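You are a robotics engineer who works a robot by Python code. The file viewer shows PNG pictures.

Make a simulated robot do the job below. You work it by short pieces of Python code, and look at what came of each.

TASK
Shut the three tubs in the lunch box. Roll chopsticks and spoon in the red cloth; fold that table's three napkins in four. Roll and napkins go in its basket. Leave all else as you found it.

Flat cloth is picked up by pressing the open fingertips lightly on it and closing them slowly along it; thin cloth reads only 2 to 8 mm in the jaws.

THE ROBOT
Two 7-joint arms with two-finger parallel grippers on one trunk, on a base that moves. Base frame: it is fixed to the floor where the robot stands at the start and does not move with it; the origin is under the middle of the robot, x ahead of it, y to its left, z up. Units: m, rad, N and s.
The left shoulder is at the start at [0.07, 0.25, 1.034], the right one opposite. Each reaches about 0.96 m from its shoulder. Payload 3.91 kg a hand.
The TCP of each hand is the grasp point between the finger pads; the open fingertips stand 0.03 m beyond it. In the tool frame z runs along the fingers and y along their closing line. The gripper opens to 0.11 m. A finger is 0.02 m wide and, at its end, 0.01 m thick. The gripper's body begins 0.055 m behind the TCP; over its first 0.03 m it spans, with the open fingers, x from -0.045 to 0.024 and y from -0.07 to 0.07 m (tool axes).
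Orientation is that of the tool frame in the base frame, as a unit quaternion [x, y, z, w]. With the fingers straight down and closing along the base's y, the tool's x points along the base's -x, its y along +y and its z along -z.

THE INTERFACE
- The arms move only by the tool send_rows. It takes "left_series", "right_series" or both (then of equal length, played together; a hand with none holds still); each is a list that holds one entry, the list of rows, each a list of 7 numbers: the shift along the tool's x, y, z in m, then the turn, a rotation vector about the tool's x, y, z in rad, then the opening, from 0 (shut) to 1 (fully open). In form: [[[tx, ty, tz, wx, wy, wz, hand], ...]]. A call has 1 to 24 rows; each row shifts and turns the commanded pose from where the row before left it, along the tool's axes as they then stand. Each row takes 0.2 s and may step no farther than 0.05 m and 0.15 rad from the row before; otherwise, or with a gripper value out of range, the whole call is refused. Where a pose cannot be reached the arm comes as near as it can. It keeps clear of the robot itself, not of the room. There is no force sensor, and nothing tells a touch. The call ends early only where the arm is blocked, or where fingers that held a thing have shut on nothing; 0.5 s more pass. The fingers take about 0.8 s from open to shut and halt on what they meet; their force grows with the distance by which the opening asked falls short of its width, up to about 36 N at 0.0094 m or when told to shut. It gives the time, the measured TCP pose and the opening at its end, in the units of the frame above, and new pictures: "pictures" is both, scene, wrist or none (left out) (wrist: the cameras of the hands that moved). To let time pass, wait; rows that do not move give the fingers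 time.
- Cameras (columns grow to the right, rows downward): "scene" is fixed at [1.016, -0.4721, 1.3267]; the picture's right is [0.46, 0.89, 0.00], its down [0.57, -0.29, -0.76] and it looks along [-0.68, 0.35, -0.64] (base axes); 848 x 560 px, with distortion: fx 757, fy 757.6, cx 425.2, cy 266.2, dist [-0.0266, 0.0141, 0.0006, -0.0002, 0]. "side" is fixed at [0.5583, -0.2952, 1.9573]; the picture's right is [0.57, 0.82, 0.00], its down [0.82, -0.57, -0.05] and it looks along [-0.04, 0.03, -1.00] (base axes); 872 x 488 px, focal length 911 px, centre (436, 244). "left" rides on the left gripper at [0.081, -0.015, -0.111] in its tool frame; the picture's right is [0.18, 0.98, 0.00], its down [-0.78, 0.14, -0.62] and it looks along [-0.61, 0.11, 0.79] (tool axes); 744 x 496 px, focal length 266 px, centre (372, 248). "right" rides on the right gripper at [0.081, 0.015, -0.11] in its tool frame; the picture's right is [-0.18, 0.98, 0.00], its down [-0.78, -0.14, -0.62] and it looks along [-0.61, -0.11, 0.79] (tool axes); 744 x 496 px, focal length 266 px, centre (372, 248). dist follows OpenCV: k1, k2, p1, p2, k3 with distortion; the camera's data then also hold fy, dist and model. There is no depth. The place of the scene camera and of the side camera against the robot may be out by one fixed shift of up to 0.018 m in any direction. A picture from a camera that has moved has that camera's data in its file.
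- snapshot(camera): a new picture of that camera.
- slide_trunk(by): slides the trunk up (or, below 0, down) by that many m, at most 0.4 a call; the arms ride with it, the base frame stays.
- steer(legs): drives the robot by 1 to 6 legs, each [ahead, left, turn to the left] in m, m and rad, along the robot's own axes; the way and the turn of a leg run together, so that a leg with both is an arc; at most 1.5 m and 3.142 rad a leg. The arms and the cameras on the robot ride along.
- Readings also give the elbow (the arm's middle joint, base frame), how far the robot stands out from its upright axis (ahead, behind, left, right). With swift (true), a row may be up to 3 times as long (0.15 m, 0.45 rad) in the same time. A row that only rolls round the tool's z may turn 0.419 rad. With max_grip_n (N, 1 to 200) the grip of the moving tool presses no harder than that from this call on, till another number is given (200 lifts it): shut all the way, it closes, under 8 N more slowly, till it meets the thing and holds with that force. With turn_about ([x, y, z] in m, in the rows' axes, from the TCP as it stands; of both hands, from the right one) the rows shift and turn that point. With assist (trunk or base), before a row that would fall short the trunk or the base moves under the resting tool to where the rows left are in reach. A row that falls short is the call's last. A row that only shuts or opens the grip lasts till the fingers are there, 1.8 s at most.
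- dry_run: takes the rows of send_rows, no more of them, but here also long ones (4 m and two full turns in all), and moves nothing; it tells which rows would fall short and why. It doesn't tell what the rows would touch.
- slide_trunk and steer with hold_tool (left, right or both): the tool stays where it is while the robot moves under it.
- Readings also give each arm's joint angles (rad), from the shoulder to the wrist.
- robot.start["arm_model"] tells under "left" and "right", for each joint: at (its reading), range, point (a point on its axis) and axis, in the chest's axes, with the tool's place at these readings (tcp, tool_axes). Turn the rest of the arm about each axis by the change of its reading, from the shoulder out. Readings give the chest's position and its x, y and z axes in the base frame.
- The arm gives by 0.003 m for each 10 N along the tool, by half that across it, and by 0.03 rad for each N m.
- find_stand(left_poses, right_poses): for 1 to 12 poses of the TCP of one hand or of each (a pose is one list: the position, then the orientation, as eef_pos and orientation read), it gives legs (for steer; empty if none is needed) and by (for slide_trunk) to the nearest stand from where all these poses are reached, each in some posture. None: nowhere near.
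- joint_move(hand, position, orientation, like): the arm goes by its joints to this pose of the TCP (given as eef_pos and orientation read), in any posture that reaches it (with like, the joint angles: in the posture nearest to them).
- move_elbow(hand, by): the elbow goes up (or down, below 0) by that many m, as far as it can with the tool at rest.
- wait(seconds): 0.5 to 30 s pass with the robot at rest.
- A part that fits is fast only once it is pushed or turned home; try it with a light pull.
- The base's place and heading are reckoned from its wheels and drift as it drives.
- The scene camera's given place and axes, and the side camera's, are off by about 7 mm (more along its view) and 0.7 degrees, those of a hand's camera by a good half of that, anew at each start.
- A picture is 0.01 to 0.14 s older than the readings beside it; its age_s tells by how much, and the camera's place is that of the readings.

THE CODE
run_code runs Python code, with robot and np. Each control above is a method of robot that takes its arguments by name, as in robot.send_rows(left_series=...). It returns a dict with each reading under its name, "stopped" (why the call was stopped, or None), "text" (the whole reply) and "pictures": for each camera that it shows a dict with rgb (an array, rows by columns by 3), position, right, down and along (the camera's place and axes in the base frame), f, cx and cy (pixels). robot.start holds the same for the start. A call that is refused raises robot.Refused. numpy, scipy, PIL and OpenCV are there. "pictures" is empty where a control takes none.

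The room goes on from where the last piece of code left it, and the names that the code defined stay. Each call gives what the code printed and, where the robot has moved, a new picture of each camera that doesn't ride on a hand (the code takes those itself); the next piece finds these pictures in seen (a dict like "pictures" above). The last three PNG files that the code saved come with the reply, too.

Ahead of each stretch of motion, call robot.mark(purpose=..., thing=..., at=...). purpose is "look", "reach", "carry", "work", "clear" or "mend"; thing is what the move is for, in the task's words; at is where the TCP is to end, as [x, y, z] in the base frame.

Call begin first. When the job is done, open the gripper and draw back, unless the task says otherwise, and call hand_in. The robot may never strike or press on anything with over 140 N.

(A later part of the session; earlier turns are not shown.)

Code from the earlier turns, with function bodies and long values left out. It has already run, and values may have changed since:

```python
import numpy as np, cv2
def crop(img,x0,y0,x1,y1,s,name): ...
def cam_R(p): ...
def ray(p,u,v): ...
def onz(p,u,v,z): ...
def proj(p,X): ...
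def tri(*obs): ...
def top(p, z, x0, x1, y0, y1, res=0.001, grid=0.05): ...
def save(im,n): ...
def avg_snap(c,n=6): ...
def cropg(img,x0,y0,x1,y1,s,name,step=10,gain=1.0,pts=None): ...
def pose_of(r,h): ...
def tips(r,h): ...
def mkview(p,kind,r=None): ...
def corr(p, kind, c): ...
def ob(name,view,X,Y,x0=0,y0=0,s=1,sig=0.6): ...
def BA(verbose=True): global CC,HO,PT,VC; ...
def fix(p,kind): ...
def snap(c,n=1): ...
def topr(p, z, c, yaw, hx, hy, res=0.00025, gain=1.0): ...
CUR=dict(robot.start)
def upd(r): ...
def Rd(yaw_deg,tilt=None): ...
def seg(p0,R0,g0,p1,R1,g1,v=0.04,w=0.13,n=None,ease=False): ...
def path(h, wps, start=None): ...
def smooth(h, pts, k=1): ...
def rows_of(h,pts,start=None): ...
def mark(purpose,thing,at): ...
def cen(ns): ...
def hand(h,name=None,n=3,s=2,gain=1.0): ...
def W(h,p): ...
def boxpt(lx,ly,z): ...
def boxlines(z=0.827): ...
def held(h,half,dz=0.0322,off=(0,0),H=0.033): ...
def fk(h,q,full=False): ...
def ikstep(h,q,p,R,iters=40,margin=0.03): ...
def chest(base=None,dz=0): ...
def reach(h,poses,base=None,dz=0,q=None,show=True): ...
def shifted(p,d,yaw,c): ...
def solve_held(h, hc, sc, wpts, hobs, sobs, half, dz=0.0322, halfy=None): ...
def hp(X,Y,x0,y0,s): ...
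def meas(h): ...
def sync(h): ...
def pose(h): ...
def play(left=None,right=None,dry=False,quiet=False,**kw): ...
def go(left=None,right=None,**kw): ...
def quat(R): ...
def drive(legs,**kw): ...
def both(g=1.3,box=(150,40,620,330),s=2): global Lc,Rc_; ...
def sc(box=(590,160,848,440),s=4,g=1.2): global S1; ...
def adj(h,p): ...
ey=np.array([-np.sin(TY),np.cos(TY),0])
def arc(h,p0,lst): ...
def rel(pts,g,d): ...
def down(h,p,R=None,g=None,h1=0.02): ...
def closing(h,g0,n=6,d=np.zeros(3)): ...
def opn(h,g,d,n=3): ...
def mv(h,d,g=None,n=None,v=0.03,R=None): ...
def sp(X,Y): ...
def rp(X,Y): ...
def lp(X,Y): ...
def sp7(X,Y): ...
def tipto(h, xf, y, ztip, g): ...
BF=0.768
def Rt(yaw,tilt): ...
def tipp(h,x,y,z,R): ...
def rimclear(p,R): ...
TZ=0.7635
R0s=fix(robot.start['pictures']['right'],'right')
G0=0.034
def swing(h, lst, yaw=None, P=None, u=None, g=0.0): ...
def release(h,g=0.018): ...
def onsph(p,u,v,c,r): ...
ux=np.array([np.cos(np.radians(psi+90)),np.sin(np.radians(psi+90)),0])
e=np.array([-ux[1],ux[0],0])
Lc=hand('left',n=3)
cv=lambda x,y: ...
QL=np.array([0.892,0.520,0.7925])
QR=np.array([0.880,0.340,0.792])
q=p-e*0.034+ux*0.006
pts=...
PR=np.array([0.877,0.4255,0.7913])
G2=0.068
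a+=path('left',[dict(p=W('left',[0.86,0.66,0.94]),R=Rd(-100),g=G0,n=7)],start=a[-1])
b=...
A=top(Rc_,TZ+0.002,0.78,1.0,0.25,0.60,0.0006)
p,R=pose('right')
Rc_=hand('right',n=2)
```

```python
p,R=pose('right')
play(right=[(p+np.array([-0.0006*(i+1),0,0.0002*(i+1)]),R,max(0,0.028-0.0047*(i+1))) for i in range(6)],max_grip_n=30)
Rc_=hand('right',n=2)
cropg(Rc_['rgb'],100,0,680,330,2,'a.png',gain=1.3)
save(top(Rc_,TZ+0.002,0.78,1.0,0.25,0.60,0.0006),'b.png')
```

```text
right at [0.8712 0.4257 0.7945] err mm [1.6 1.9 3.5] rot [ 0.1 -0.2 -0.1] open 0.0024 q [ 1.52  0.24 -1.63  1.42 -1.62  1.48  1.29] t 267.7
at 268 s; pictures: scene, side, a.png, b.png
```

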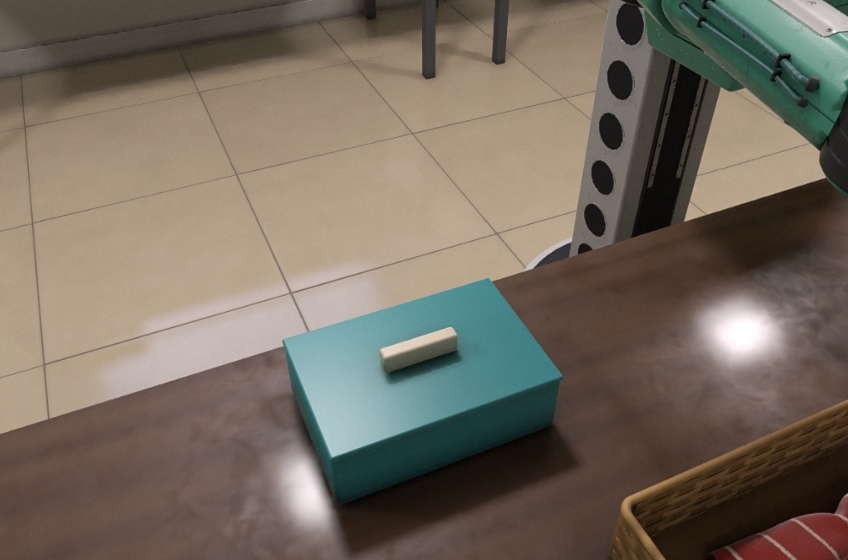

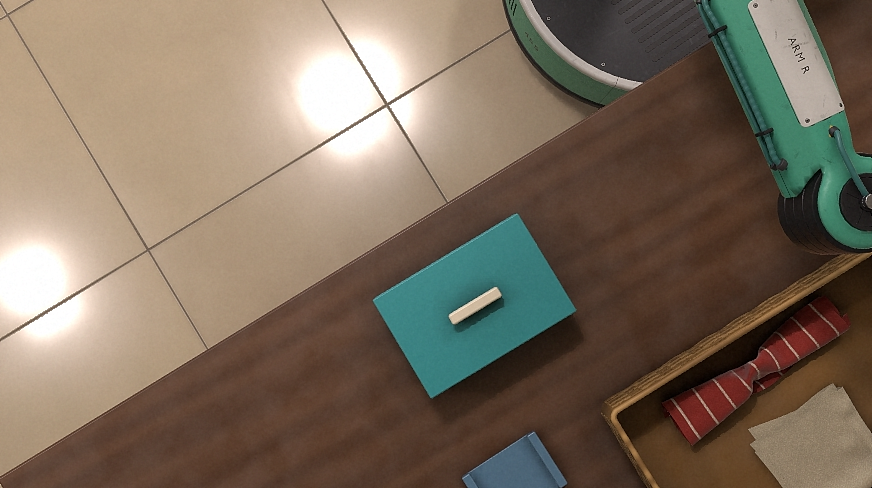

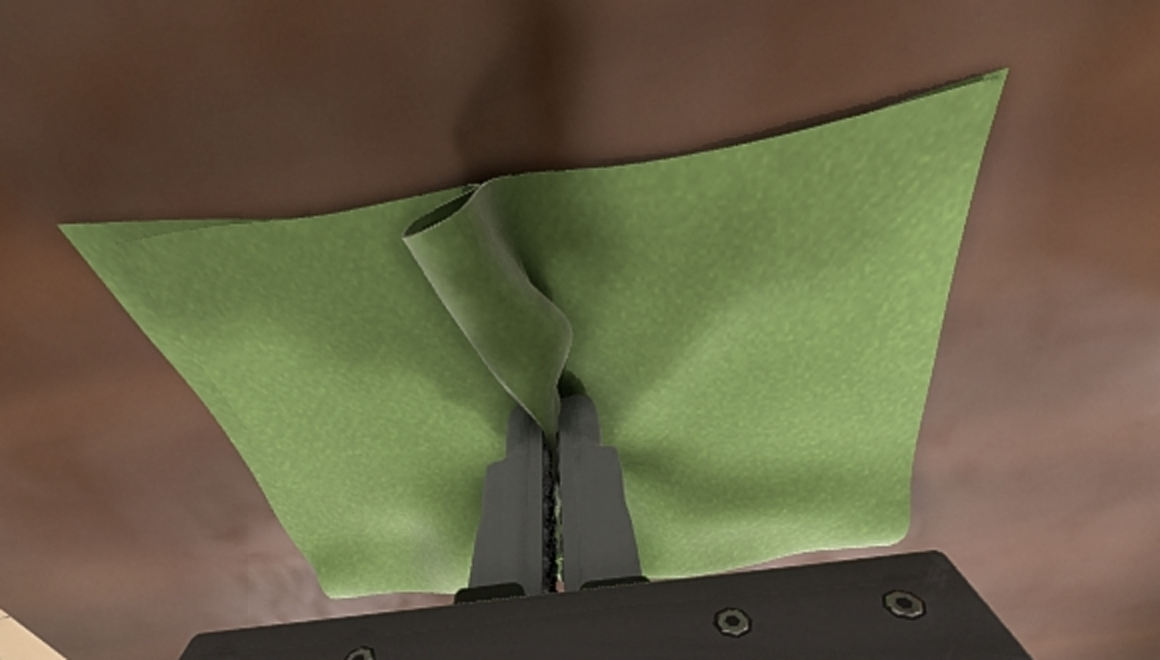

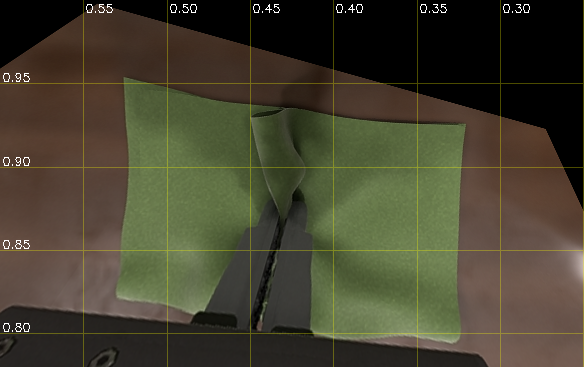

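```python
p,R=pose('right')
go(right=[(p+[0,0,z],R,0.0) for z in(0.006,0.014,0.028,0.045,0.058)])
Rc_=hand('right',n=2)
cropg(Rc_['rgb'],150,0,590,330,2.5,'a.png',gain=1.2)
```

```text
right at [0.8696 0.4252 0.8479] err mm [ 0.   1.4 -1.1] rot [ 0.   0.2 -0. ] open 0.0024 q [ 1.59  0.25 -1.58  1.44 -1.55  1.57  1.29] t 269.0
at 269 s; pictures: scene, side, a.png
```

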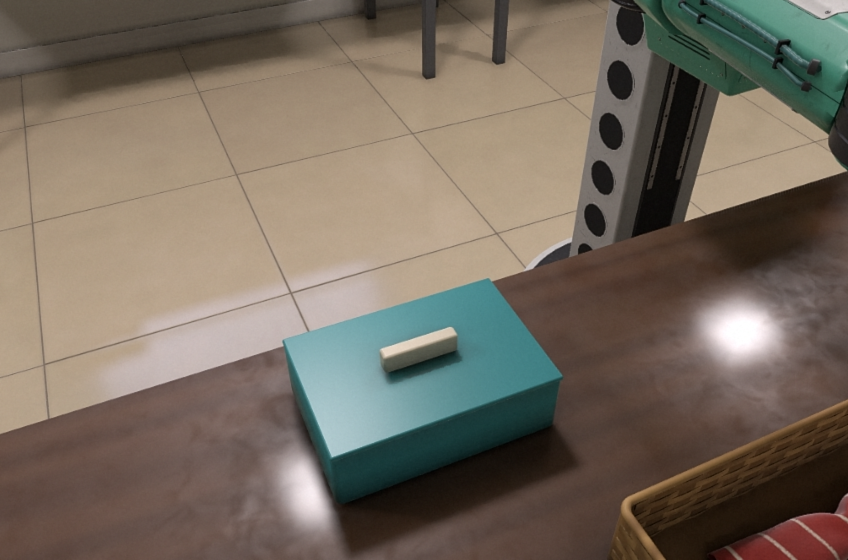

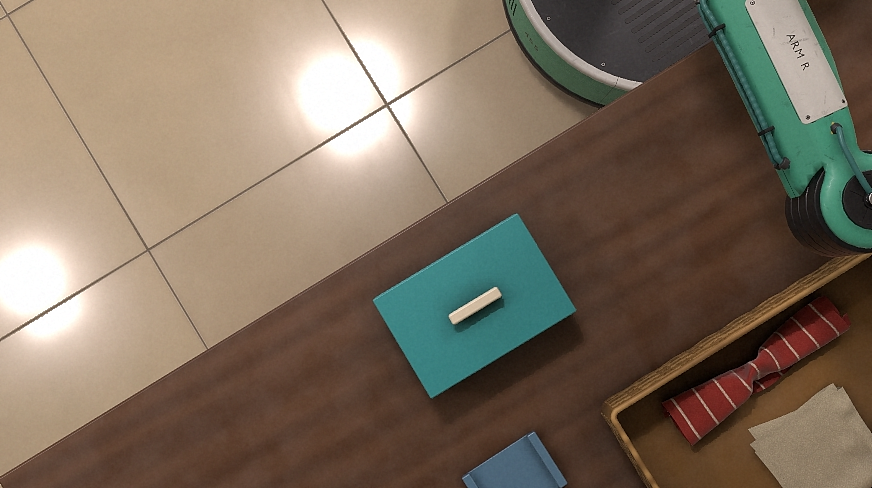

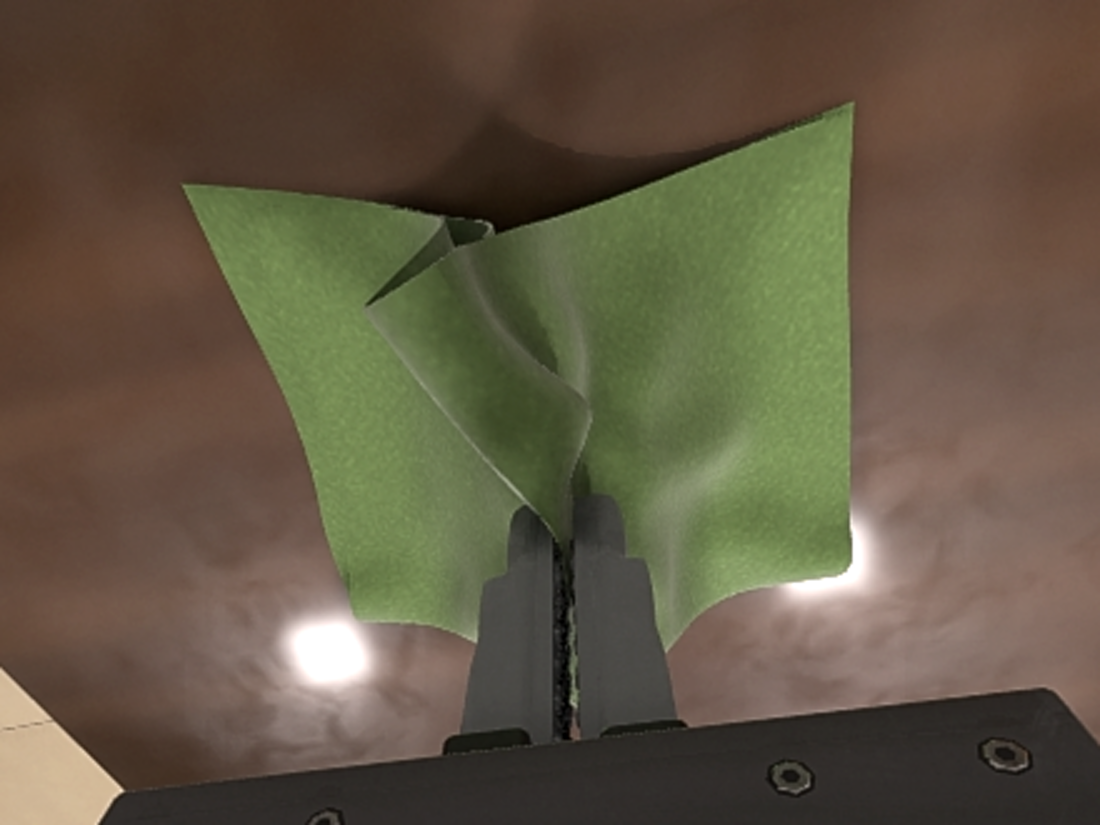

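```python
R=Rd(-183.2); p=pose('right')[0]
T0=np.array([1.005,0.155,BF+0.122+0.03])
pts=path('right',[dict(p=p+[0,0,0.075],n=3),dict(p=W('right',[0.90,0.36,0.985]),R=R,n=3),dict(p=W('right',[0.985,0.20,0.995]),n=6),dict(p=W('right',[1.004,0.15,0.975]),n=3),dict(p=W('right',T0),n=3)])
mark('carry','green napkin',T0)
go(right=smooth('right',pts,2))
Rc_=hand('right',n=3)
cropg(Rc_['rgb'],200,0,560,300,3,'a.png',gain=1.2); save(top(Rc_,BF,0.78,1.16,-0.17,0.33,0.0007),'b.png')
```

```text
right at [1.006  0.1544 0.9176] err mm [ 0.   1.1 -0.9] rot [-0.2  0.1  0.1] open 0.0024 q [ 1.66  0.52 -1.53  1.05 -1.55  1.69  0.59] t 273.1
at 274 s; pictures: scene, side, a.png, b.png
```

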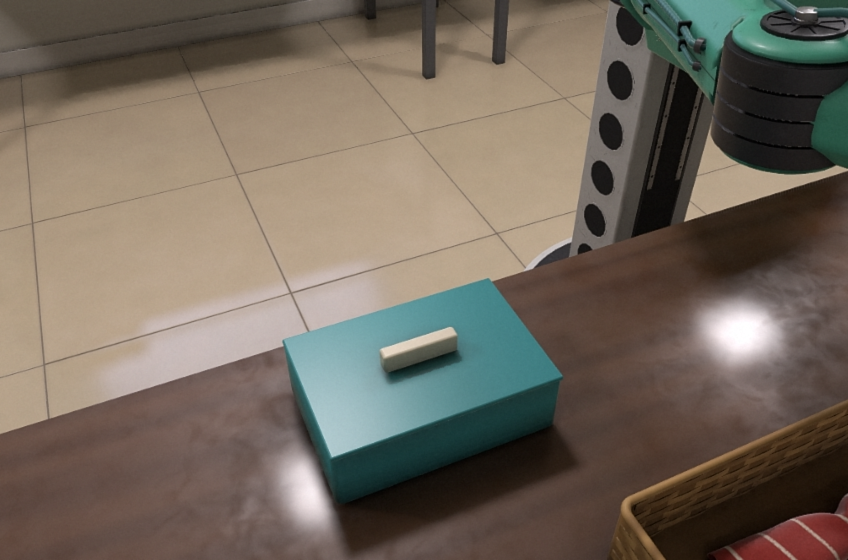

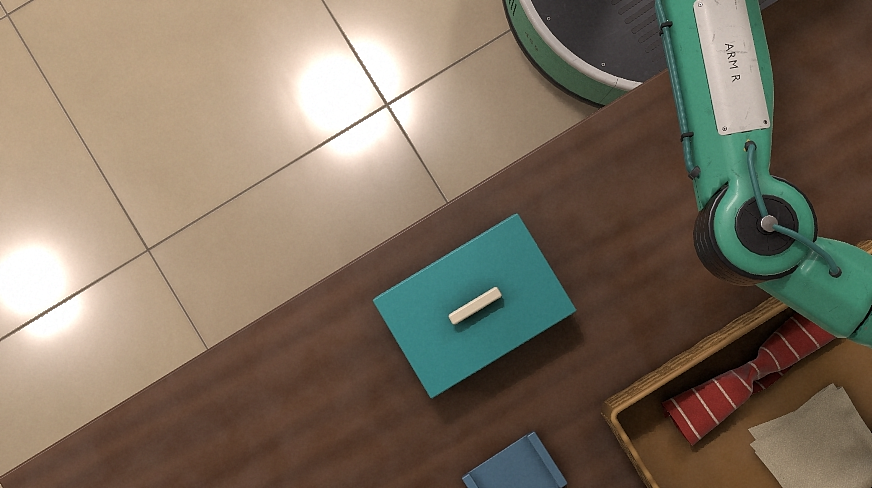

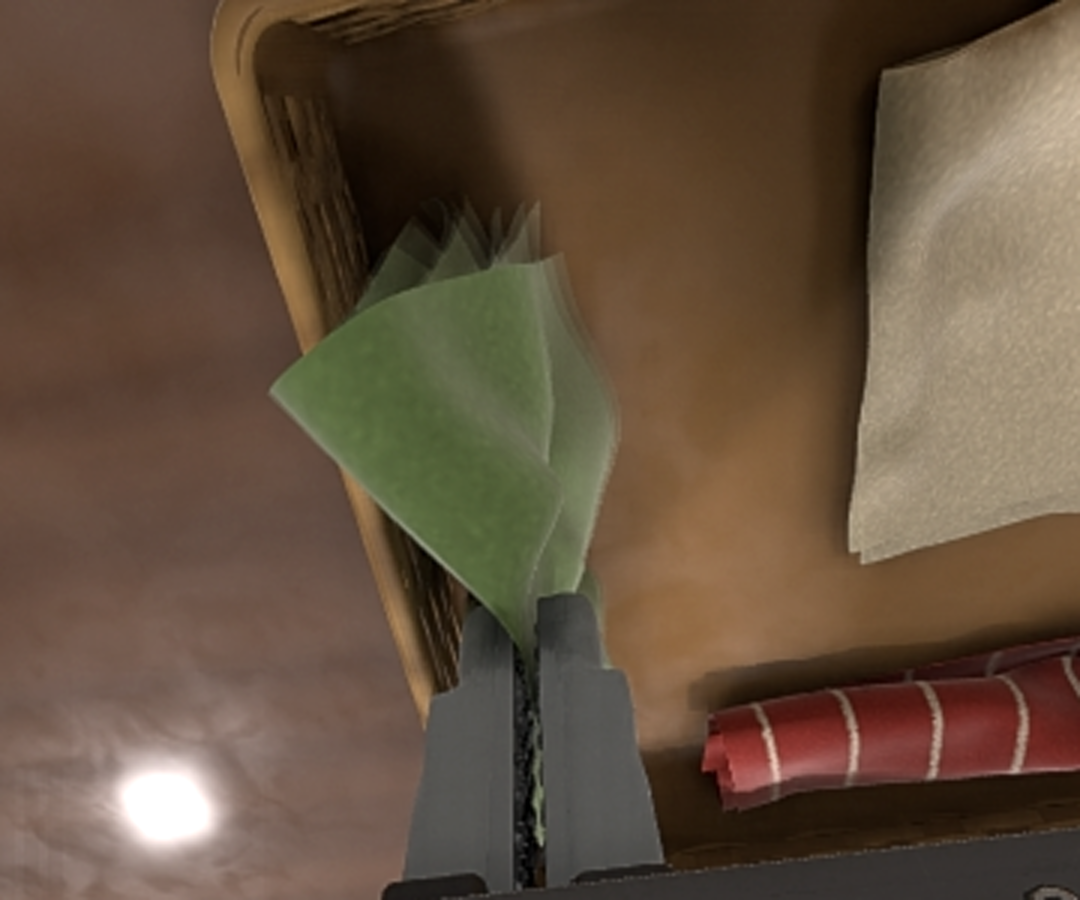

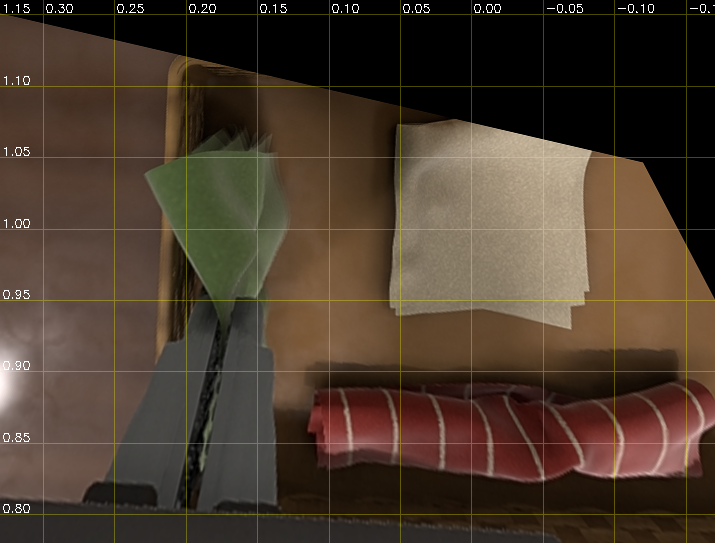

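```python
Rc_=hand('right',n=1)
cropg(Rc_['rgb'],270,40,440,250,5,'a.png',gain=1.4)
tip=meas('right')[0]+HO['right']+np.array([0,0,-0.03]); apex=tip+[0,0,0.03]
print(tip, onsph(Rc_,200+270/3,390/3,apex,0.068))
print(CUR['right_joint angles'],CUR["right joints allow a turn about the tool's z of"])
```

```text
[1.005  0.1561 0.8891] (array([1.069, 0.172, 0.937]), array([1.061, 0.186, 0.895]))
[1.663, 0.52, -1.529, 1.047, -1.55, 1.688, 0.592] [2.443, -3.491]
at 275 s; pictures: a.png
```

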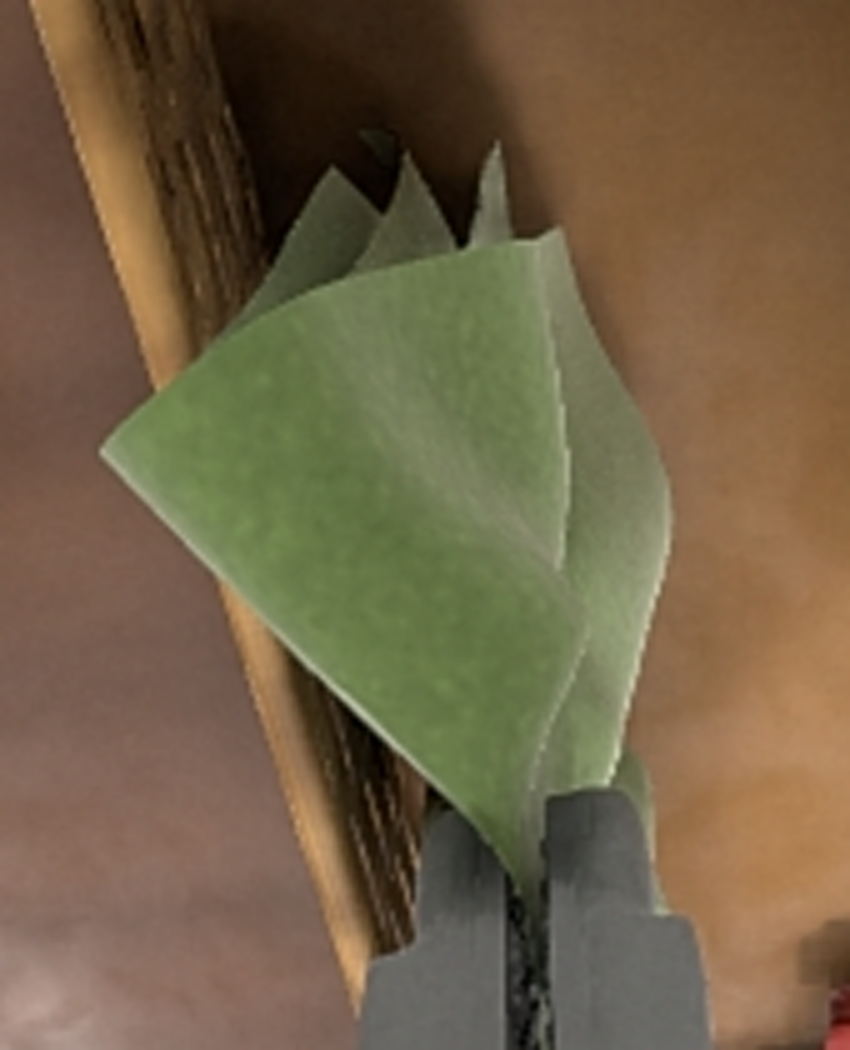

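```python
Pb=W('right',[1.005,0.182,BF-0.002+0.03])
LG=[(0.0,0.122,0),(0.003,0.113,0),(0.012,0.105,-3),(0.025,0.096,-8),(0.040,0.085,-14),(0.056,0.072,-21),(0.071,0.058,-27),(0.085,0.044,-33),(0.097,0.031,-37),(0.106,0.022,-40),(0.112,0.019,-40)]
lay=swing('right',LG,yaw=-3.2,P=Pb,u=-ey)
p,R=pose('right'); N=22; turn=[]
for i in range(1,N+1):
    s=i/N; w=np.sin(np.pi*s)
    turn.append((p*(1-s)+lay[0][0]*s+np.array([0,-0.055,0.035])*w,Rd(-183.2+180*s),0.0))
reach('right',[(q[0],q[1]) for q in turn[3::4]+lay[::3]+lay[-1:]])
print(play(right=turn+lay,dry=True))
```

```text
right [1.006 0.128 0.937] err 0.000 [ 1.68  0.54 -1.52  1.01 -1.55  1.71 -0.03] elbow [ 0.67 -0.02  1.07]
right [1.006 0.113 0.95 ] err 0.000 [ 1.7   0.56 -1.51  1.   -1.55  1.73 -0.64] elbow [ 0.67 -0.03  1.08]
right [1.006 0.114 0.952] err 0.000 [ 1.7   0.56 -1.51  0.99 -1.55  1.74 -1.21] elbow [ 0.67 -0.03  1.08]
right [1.006 0.131 0.944] err 0.000 [ 1.69  0.54 -1.51  1.01 -1.55  1.72 -1.75] elbow [ 0.67 -0.02  1.08]
right [1.006 0.162 0.927] err 0.000 [ 1.66  0.5  -1.51  1.02 -1.56  1.7  -2.27] elbow [ 0.68 -0.01  1.07]
right [1.006 0.18  0.917] err 0.000 [ 1.65  0.48 -1.51  1.03 -1.56  1.69 -2.52] elbow [0.68 0.   1.06]
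right [1.004 0.151 0.89 ] err 0.000 [ 1.58  0.57 -1.46  1.06 -1.5   1.6  -2.58] elbow [ 0.67 -0.03  1.04]
right [1.001 0.096 0.849] err 0.000 [ 1.43  0.71 -1.32  1.01 -1.3   1.48 -2.8 ] elbow [ 0.64 -0.08  0.99]
right [0.998 0.055 0.809] err 0.000 [ 1.16  0.67 -0.84  0.88 -1.42  1.59 -2.97] elbow [ 0.62 -0.07  0.92]
right [0.998 0.049 0.806] err 0.003 [ 1.1   0.63 -0.65  0.88 -1.57  1.66 -2.97] elbow [ 0.62 -0.06  0.9 ]
every row is in reach
True
at 275 s; pictures: scene, side
```

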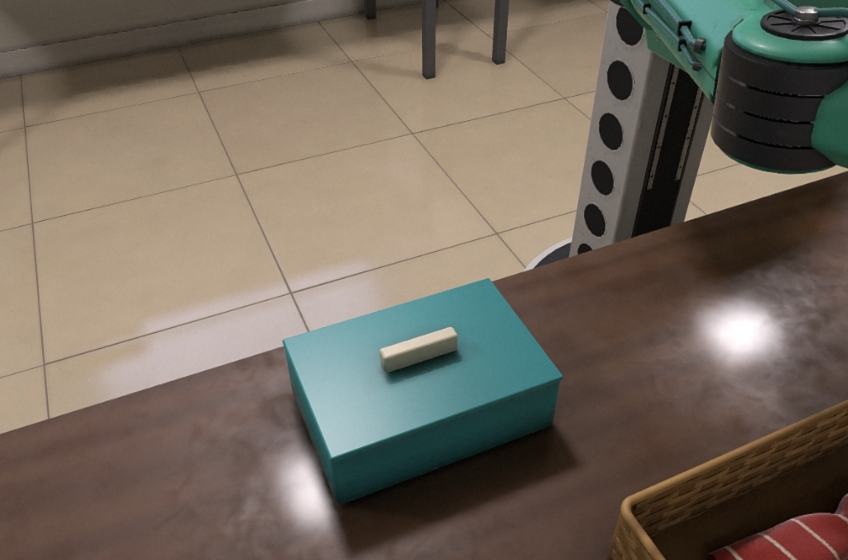

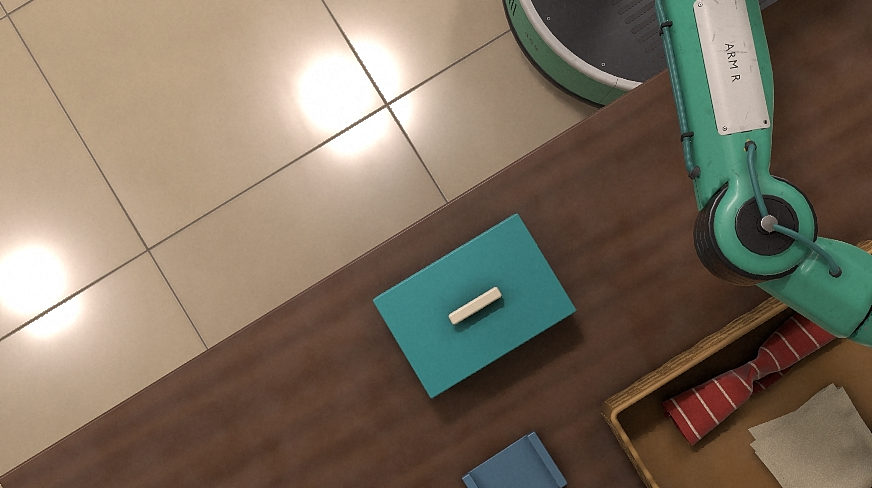

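```python
mark('carry','green napkin',[1.0,-0.195,0.92])
go(right=mv('right',np.array([-0.003,-0.03,0.045]),n=3))
drive([[-0.012,-0.30,-0.008]])
Rc_=hand('right',n=1)
cropg(Rc_['rgb'],100,0,744,330,2,'a.png',gain=1.2); save(top(Rc_,BF,0.78,1.16,-0.5,0.1,0.0007),'b.png')
```

```text
right at [1.0039 0.1245 0.9625] err mm [ 0.9  1.2 -1. ] rot [-0.2  0.2  0.1] open 0.0024 q [ 1.72  0.55 -1.51  1.02 -1.54  1.75  0.54] t 275.6
stopped None base [0.2334, 0.1137, 0.001] chest [0.2402, 0.1182, 1.0343] t 277.8
left [0.8488 0.3611 0.938 ] 0.034
right [ 0.9911 -0.1736  0.963 ] 0.0024
at 278 s; pictures: scene, side, a.png, b.png
```

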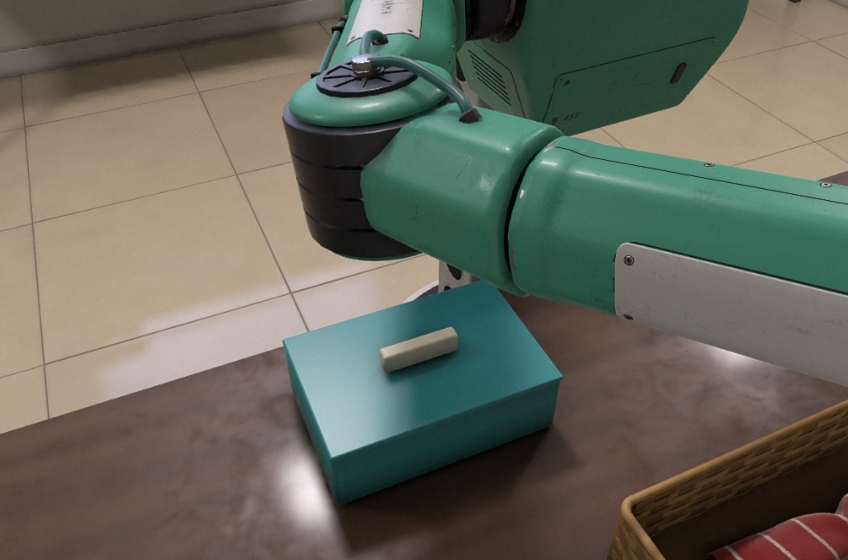

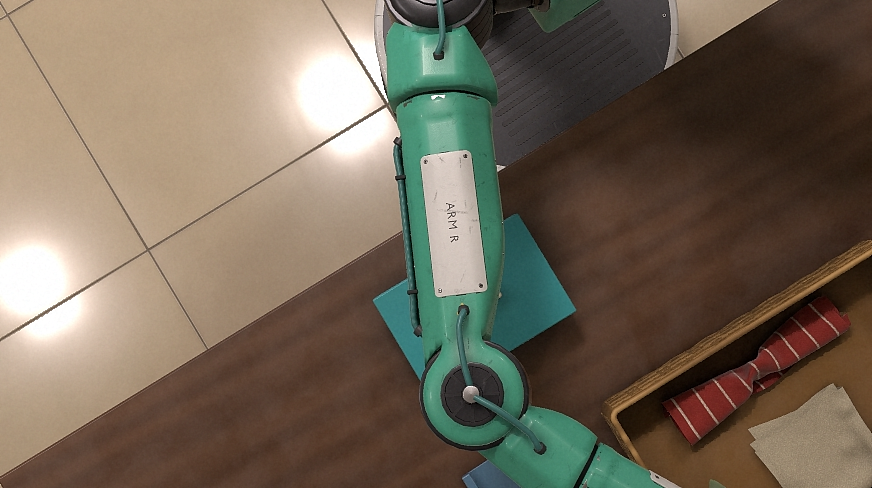

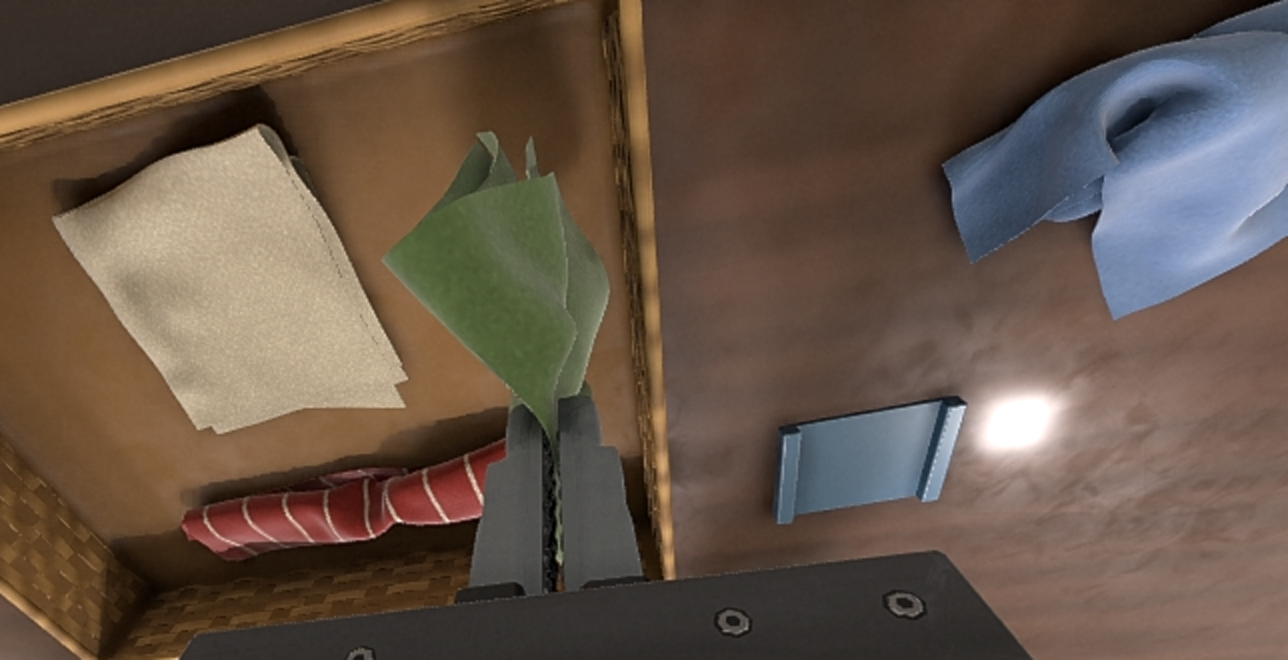

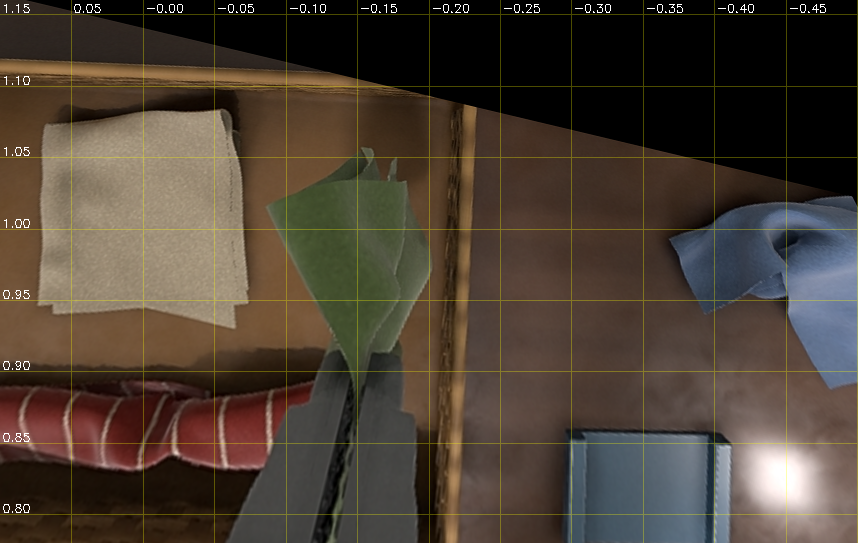

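```python
Pb=W('right',[0.998,-0.199,BF-0.002+0.03])
LG=[(0.018,0.148,0),(0.008,0.132,0),(0.001,0.120,0),(0.0,0.114,0),(0.004,0.108,0),(0.013,0.101,-3),(0.026,0.092,-8),(0.041,0.082,-14),(0.057,0.070,-21),(0.072,0.056,-27),(0.086,0.042,-32),(0.098,0.030,-36),(0.106,0.021,-38),(0.111,0.018,-38)]
pts=swing('right',LG,yaw=-183.2,P=Pb,u=ey)
reach('right',[(q[0],q[1]) for q in pts[-1:]])
mark('carry','green napkin',pts[-1][0])
go(right=pts)
Rc_=hand('right',n=2)
cropg(Rc_['rgb'],130,0,610,330,2.5,'a.png',gain=1.3); save(top(Rc_,BF,0.85,1.16,-0.3,0.1,0.0006),'b.png')
```

```text
right [ 1.007 -0.071  0.806] err 0.000 [ 1.56  0.1  -1.86  0.74 -1.87  1.8   0.67] elbow [ 0.71 -0.15  1.03]
right at [ 1.007  -0.0713  0.8061] err mm [ 0.1  0.1 -0.1] rot [ 0.2 -0.  -0.2] open 0.0024 q [ 1.56  0.11 -1.84  0.76 -1.88  1.81  0.68] t 281.4
at 281 s; pictures: scene, side, a.png, b.png
```

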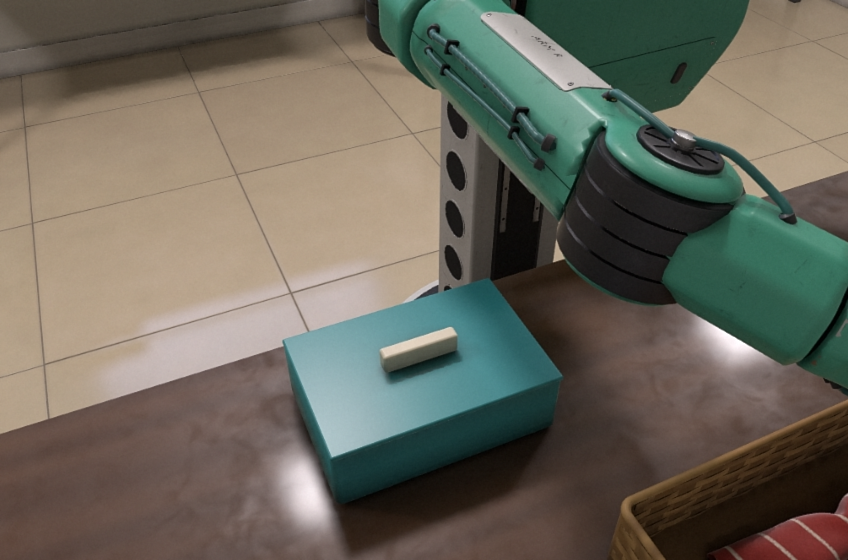

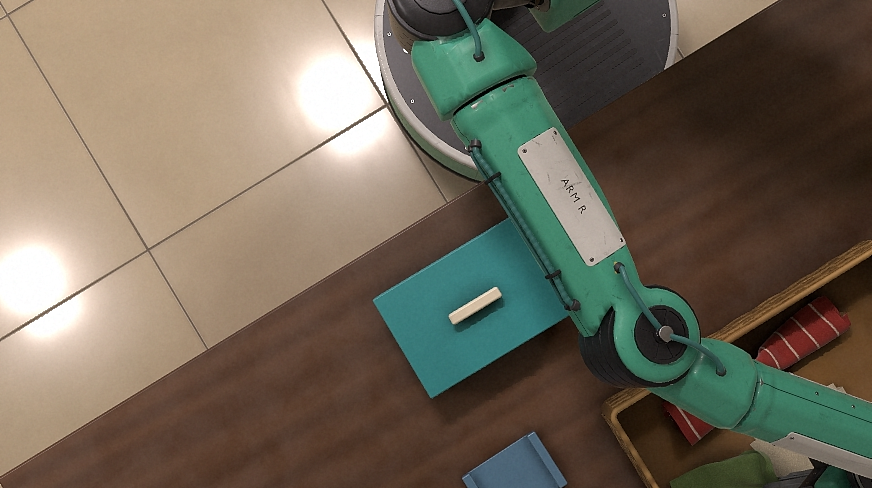

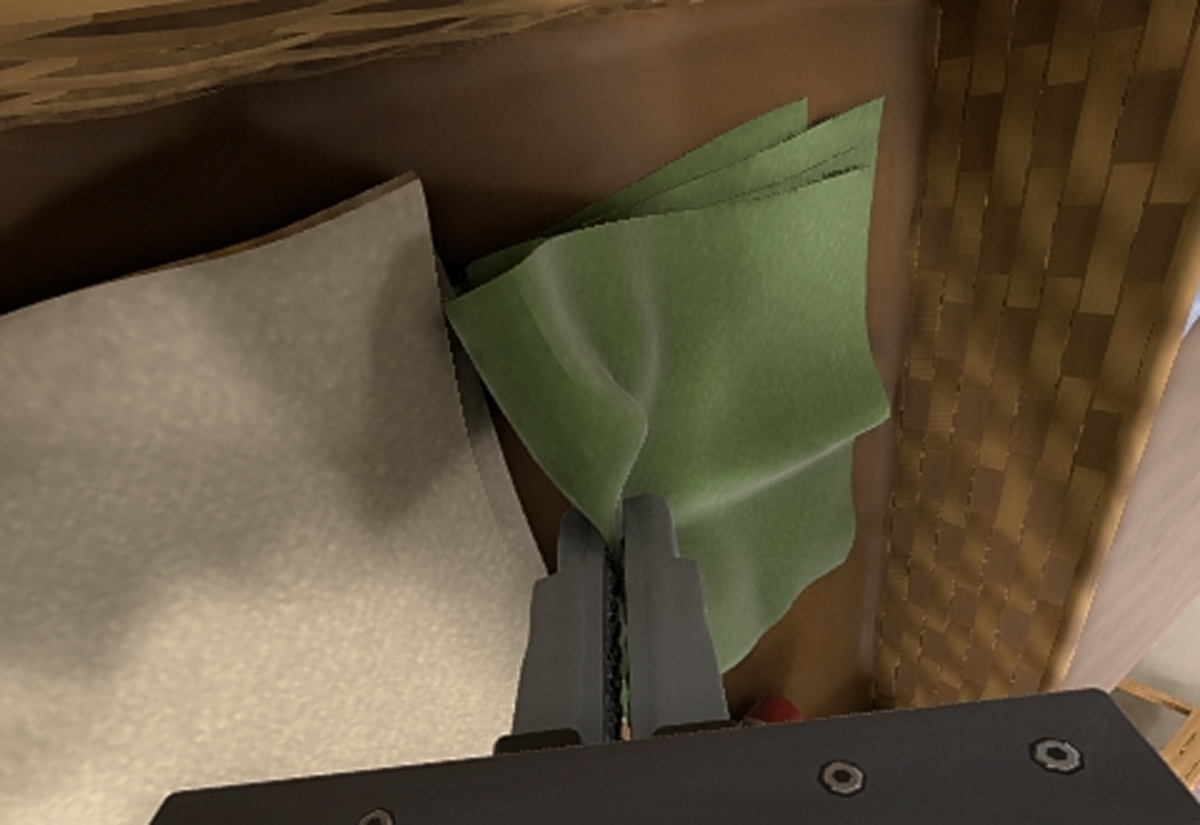

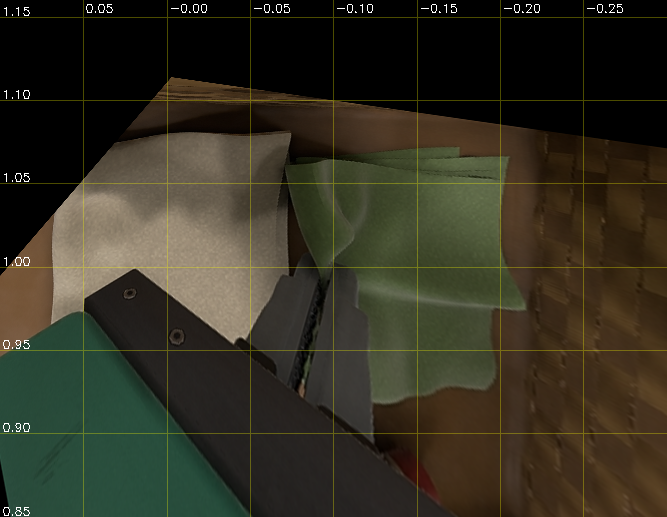

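```python
pts=swing('right',[(0.115,0.020,-38),(0.120,0.021,-38),(0.125,0.021,-38)],yaw=-183.2,P=Pb,u=ey)
go(right=pts)
Rc_=hand('right',n=2); A=top(Rc_,BF,0.88,1.12,-0.25,0.1,0.0006)
p,R=pose('right')
b=[(p+ey*0.001+[0,0,0.002],R,0.012),(p+ey*0.003+[0,0,0.006],R,0.02),(p+ey*0.010+[0,0,0.012],R,0.022),(p+ey*0.022+[0,0,0.026],R,0.022),(p+ey*0.032+[0,0,0.05],R,0.022)]
b+=path('right',[dict(p=W('right',[1.0,-0.05,0.92]),R=Rd(-165),n=5)],start=b[-1])
mark('clear','green napkin',b[-1][0])
go(right=smooth('right',b))
Rc_=hand('right',n=3)
cropg(Rc_['rgb'],200,0,744,330,2.2,'a.png',gain=1.3); save(np.hstack([A,top(Rc_,BF+0.005,0.88,1.12,-0.25,0.1,0.0006)]),'b.png')
```

```text
right at [ 1.0077 -0.0569  0.8093] err mm [-0.   0.6  0.1] rot [ 0.3 -0.  -0.2] open 0.0024 q [ 1.56  0.08 -1.84  0.73 -1.88  1.82  0.68] t 282.3
right at [ 1.0008 -0.0522  0.9189] err mm [-0.2 -0.5  0.4] rot [ 0.2 -0.1  0.2] open 0.0224 q [ 1.65  0.36 -1.5   0.98 -1.57  1.69  0.36] t 284.9
at 285 s; pictures: scene, side, a.png, b.png
```

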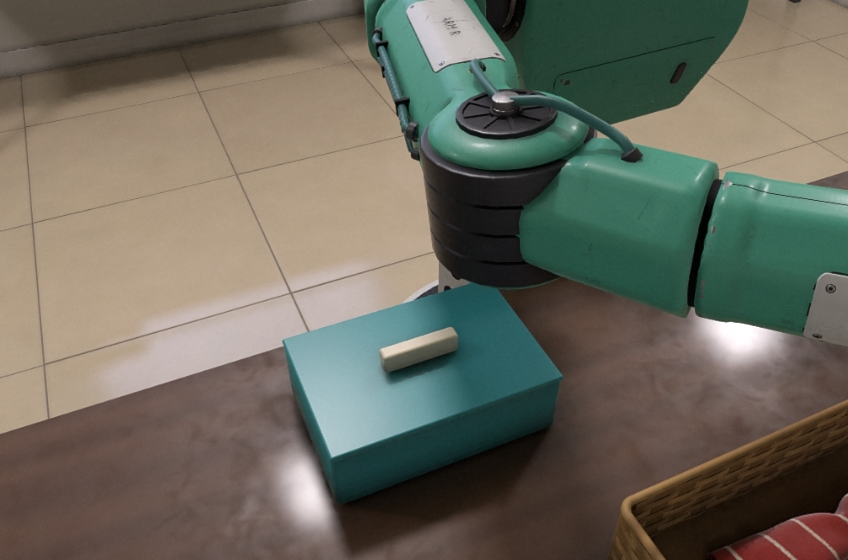

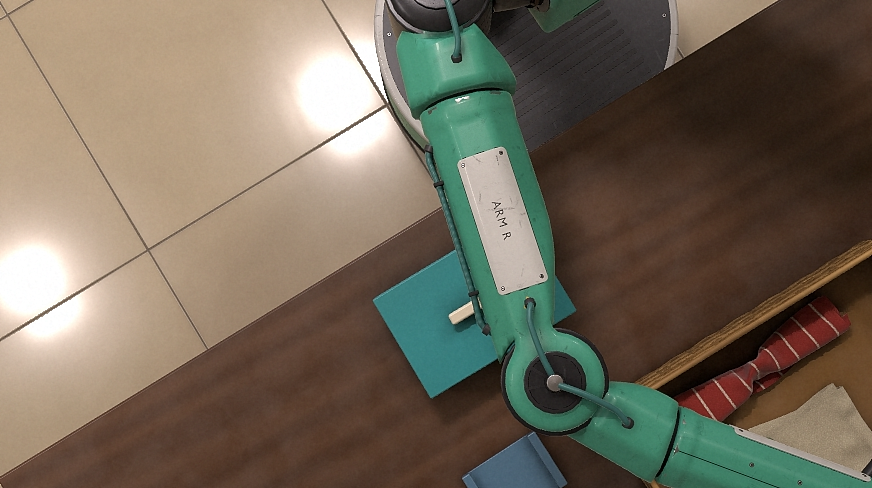

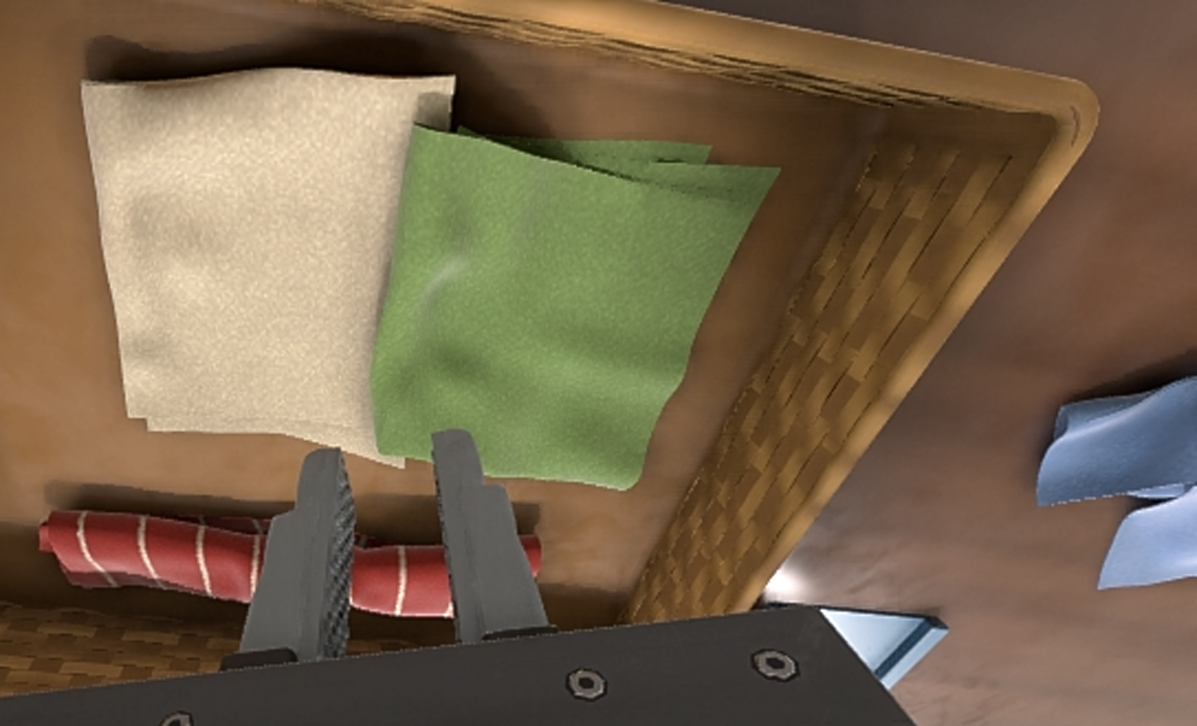

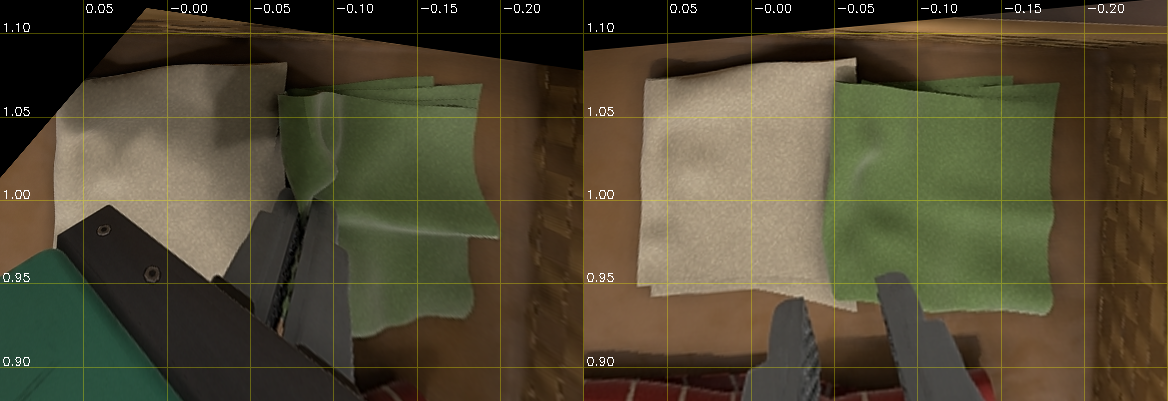

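```python
Rc_=hand('right',n=6)
cropg(Rc_['rgb'],380,40,570,110,8,'a.png',gain=1.6)
save(top(Rc_,TZ+0.01,0.75,1.2,-0.75,-0.25,0.0006),'b.png')
```

```text
at 285 s; pictures: a.png, b.png
```

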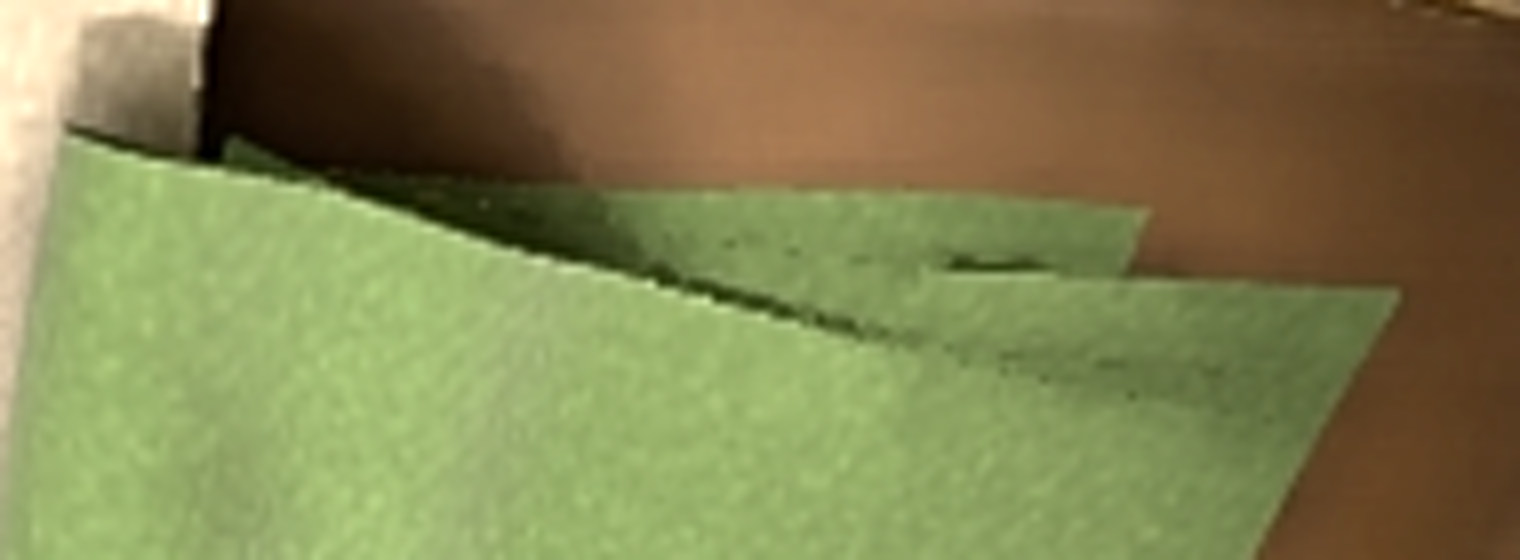

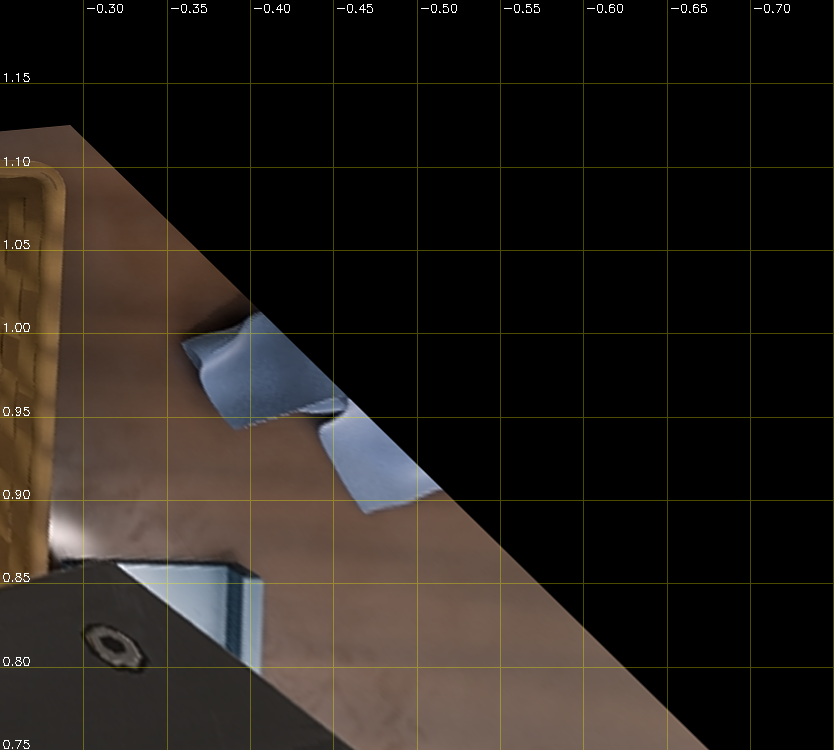

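```python
for uv in[(268,125),(272,133),(165,141),(171,150)]: print(uv,onz(R0s,*uv,0).round(3))
print(onz(R0s,43,249,0.763).round(3))
save(top(R0s,0.763,0.3,1.25,-1.6,-0.3,0.0015,grid=0.1),'b.png')
```

```text
(268, 125) [ 0.471 -0.851  0.   ]
(272, 133) [ 0.5   -0.848  0.   ]
(165, 141) [ 0.459 -1.259  0.   ]
(171, 150) [ 0.494 -1.257  0.   ]
[ 0.434 -0.903  0.763]
at 285 s; pictures: b.png
```

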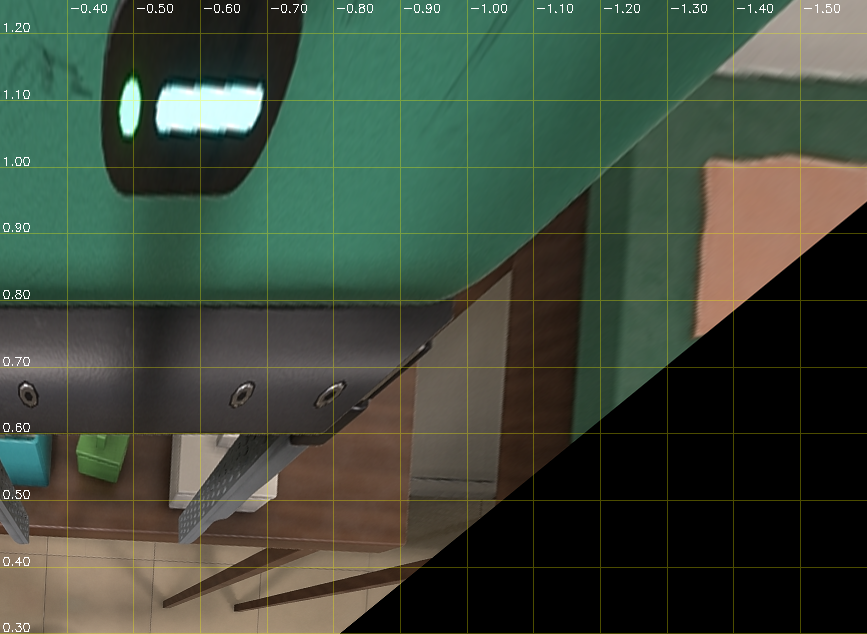

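```python
mark('reach','blue napkin',[0.98,-0.55,0.92])
drive([[-0.013,-0.66,0.0]])
Lc=hand('left',n=3); Rc_=hand('right',n=3); LB0,RB0=Lc,Rc_
save(np.hstack([Lc['rgb'],Rc_['rgb']]),'a.png')
save(np.hstack([top(Lc,TZ+0.01,0.8,1.2,-0.72,-0.28,0.0006),top(Rc_,TZ+0.01,0.8,1.2,-0.72,-0.28,0.0006)]),'b.png')
```

```text
stopped None base [0.2273, -0.505, 0.013] chest [0.2303, -0.506, 1.0343] t 288.5
left [ 0.8364 -0.2565  0.9383] 0.034
right [ 0.9927 -0.6674  0.9191] 0.0224
at 288 s; pictures: scene, side, a.png, b.png
```

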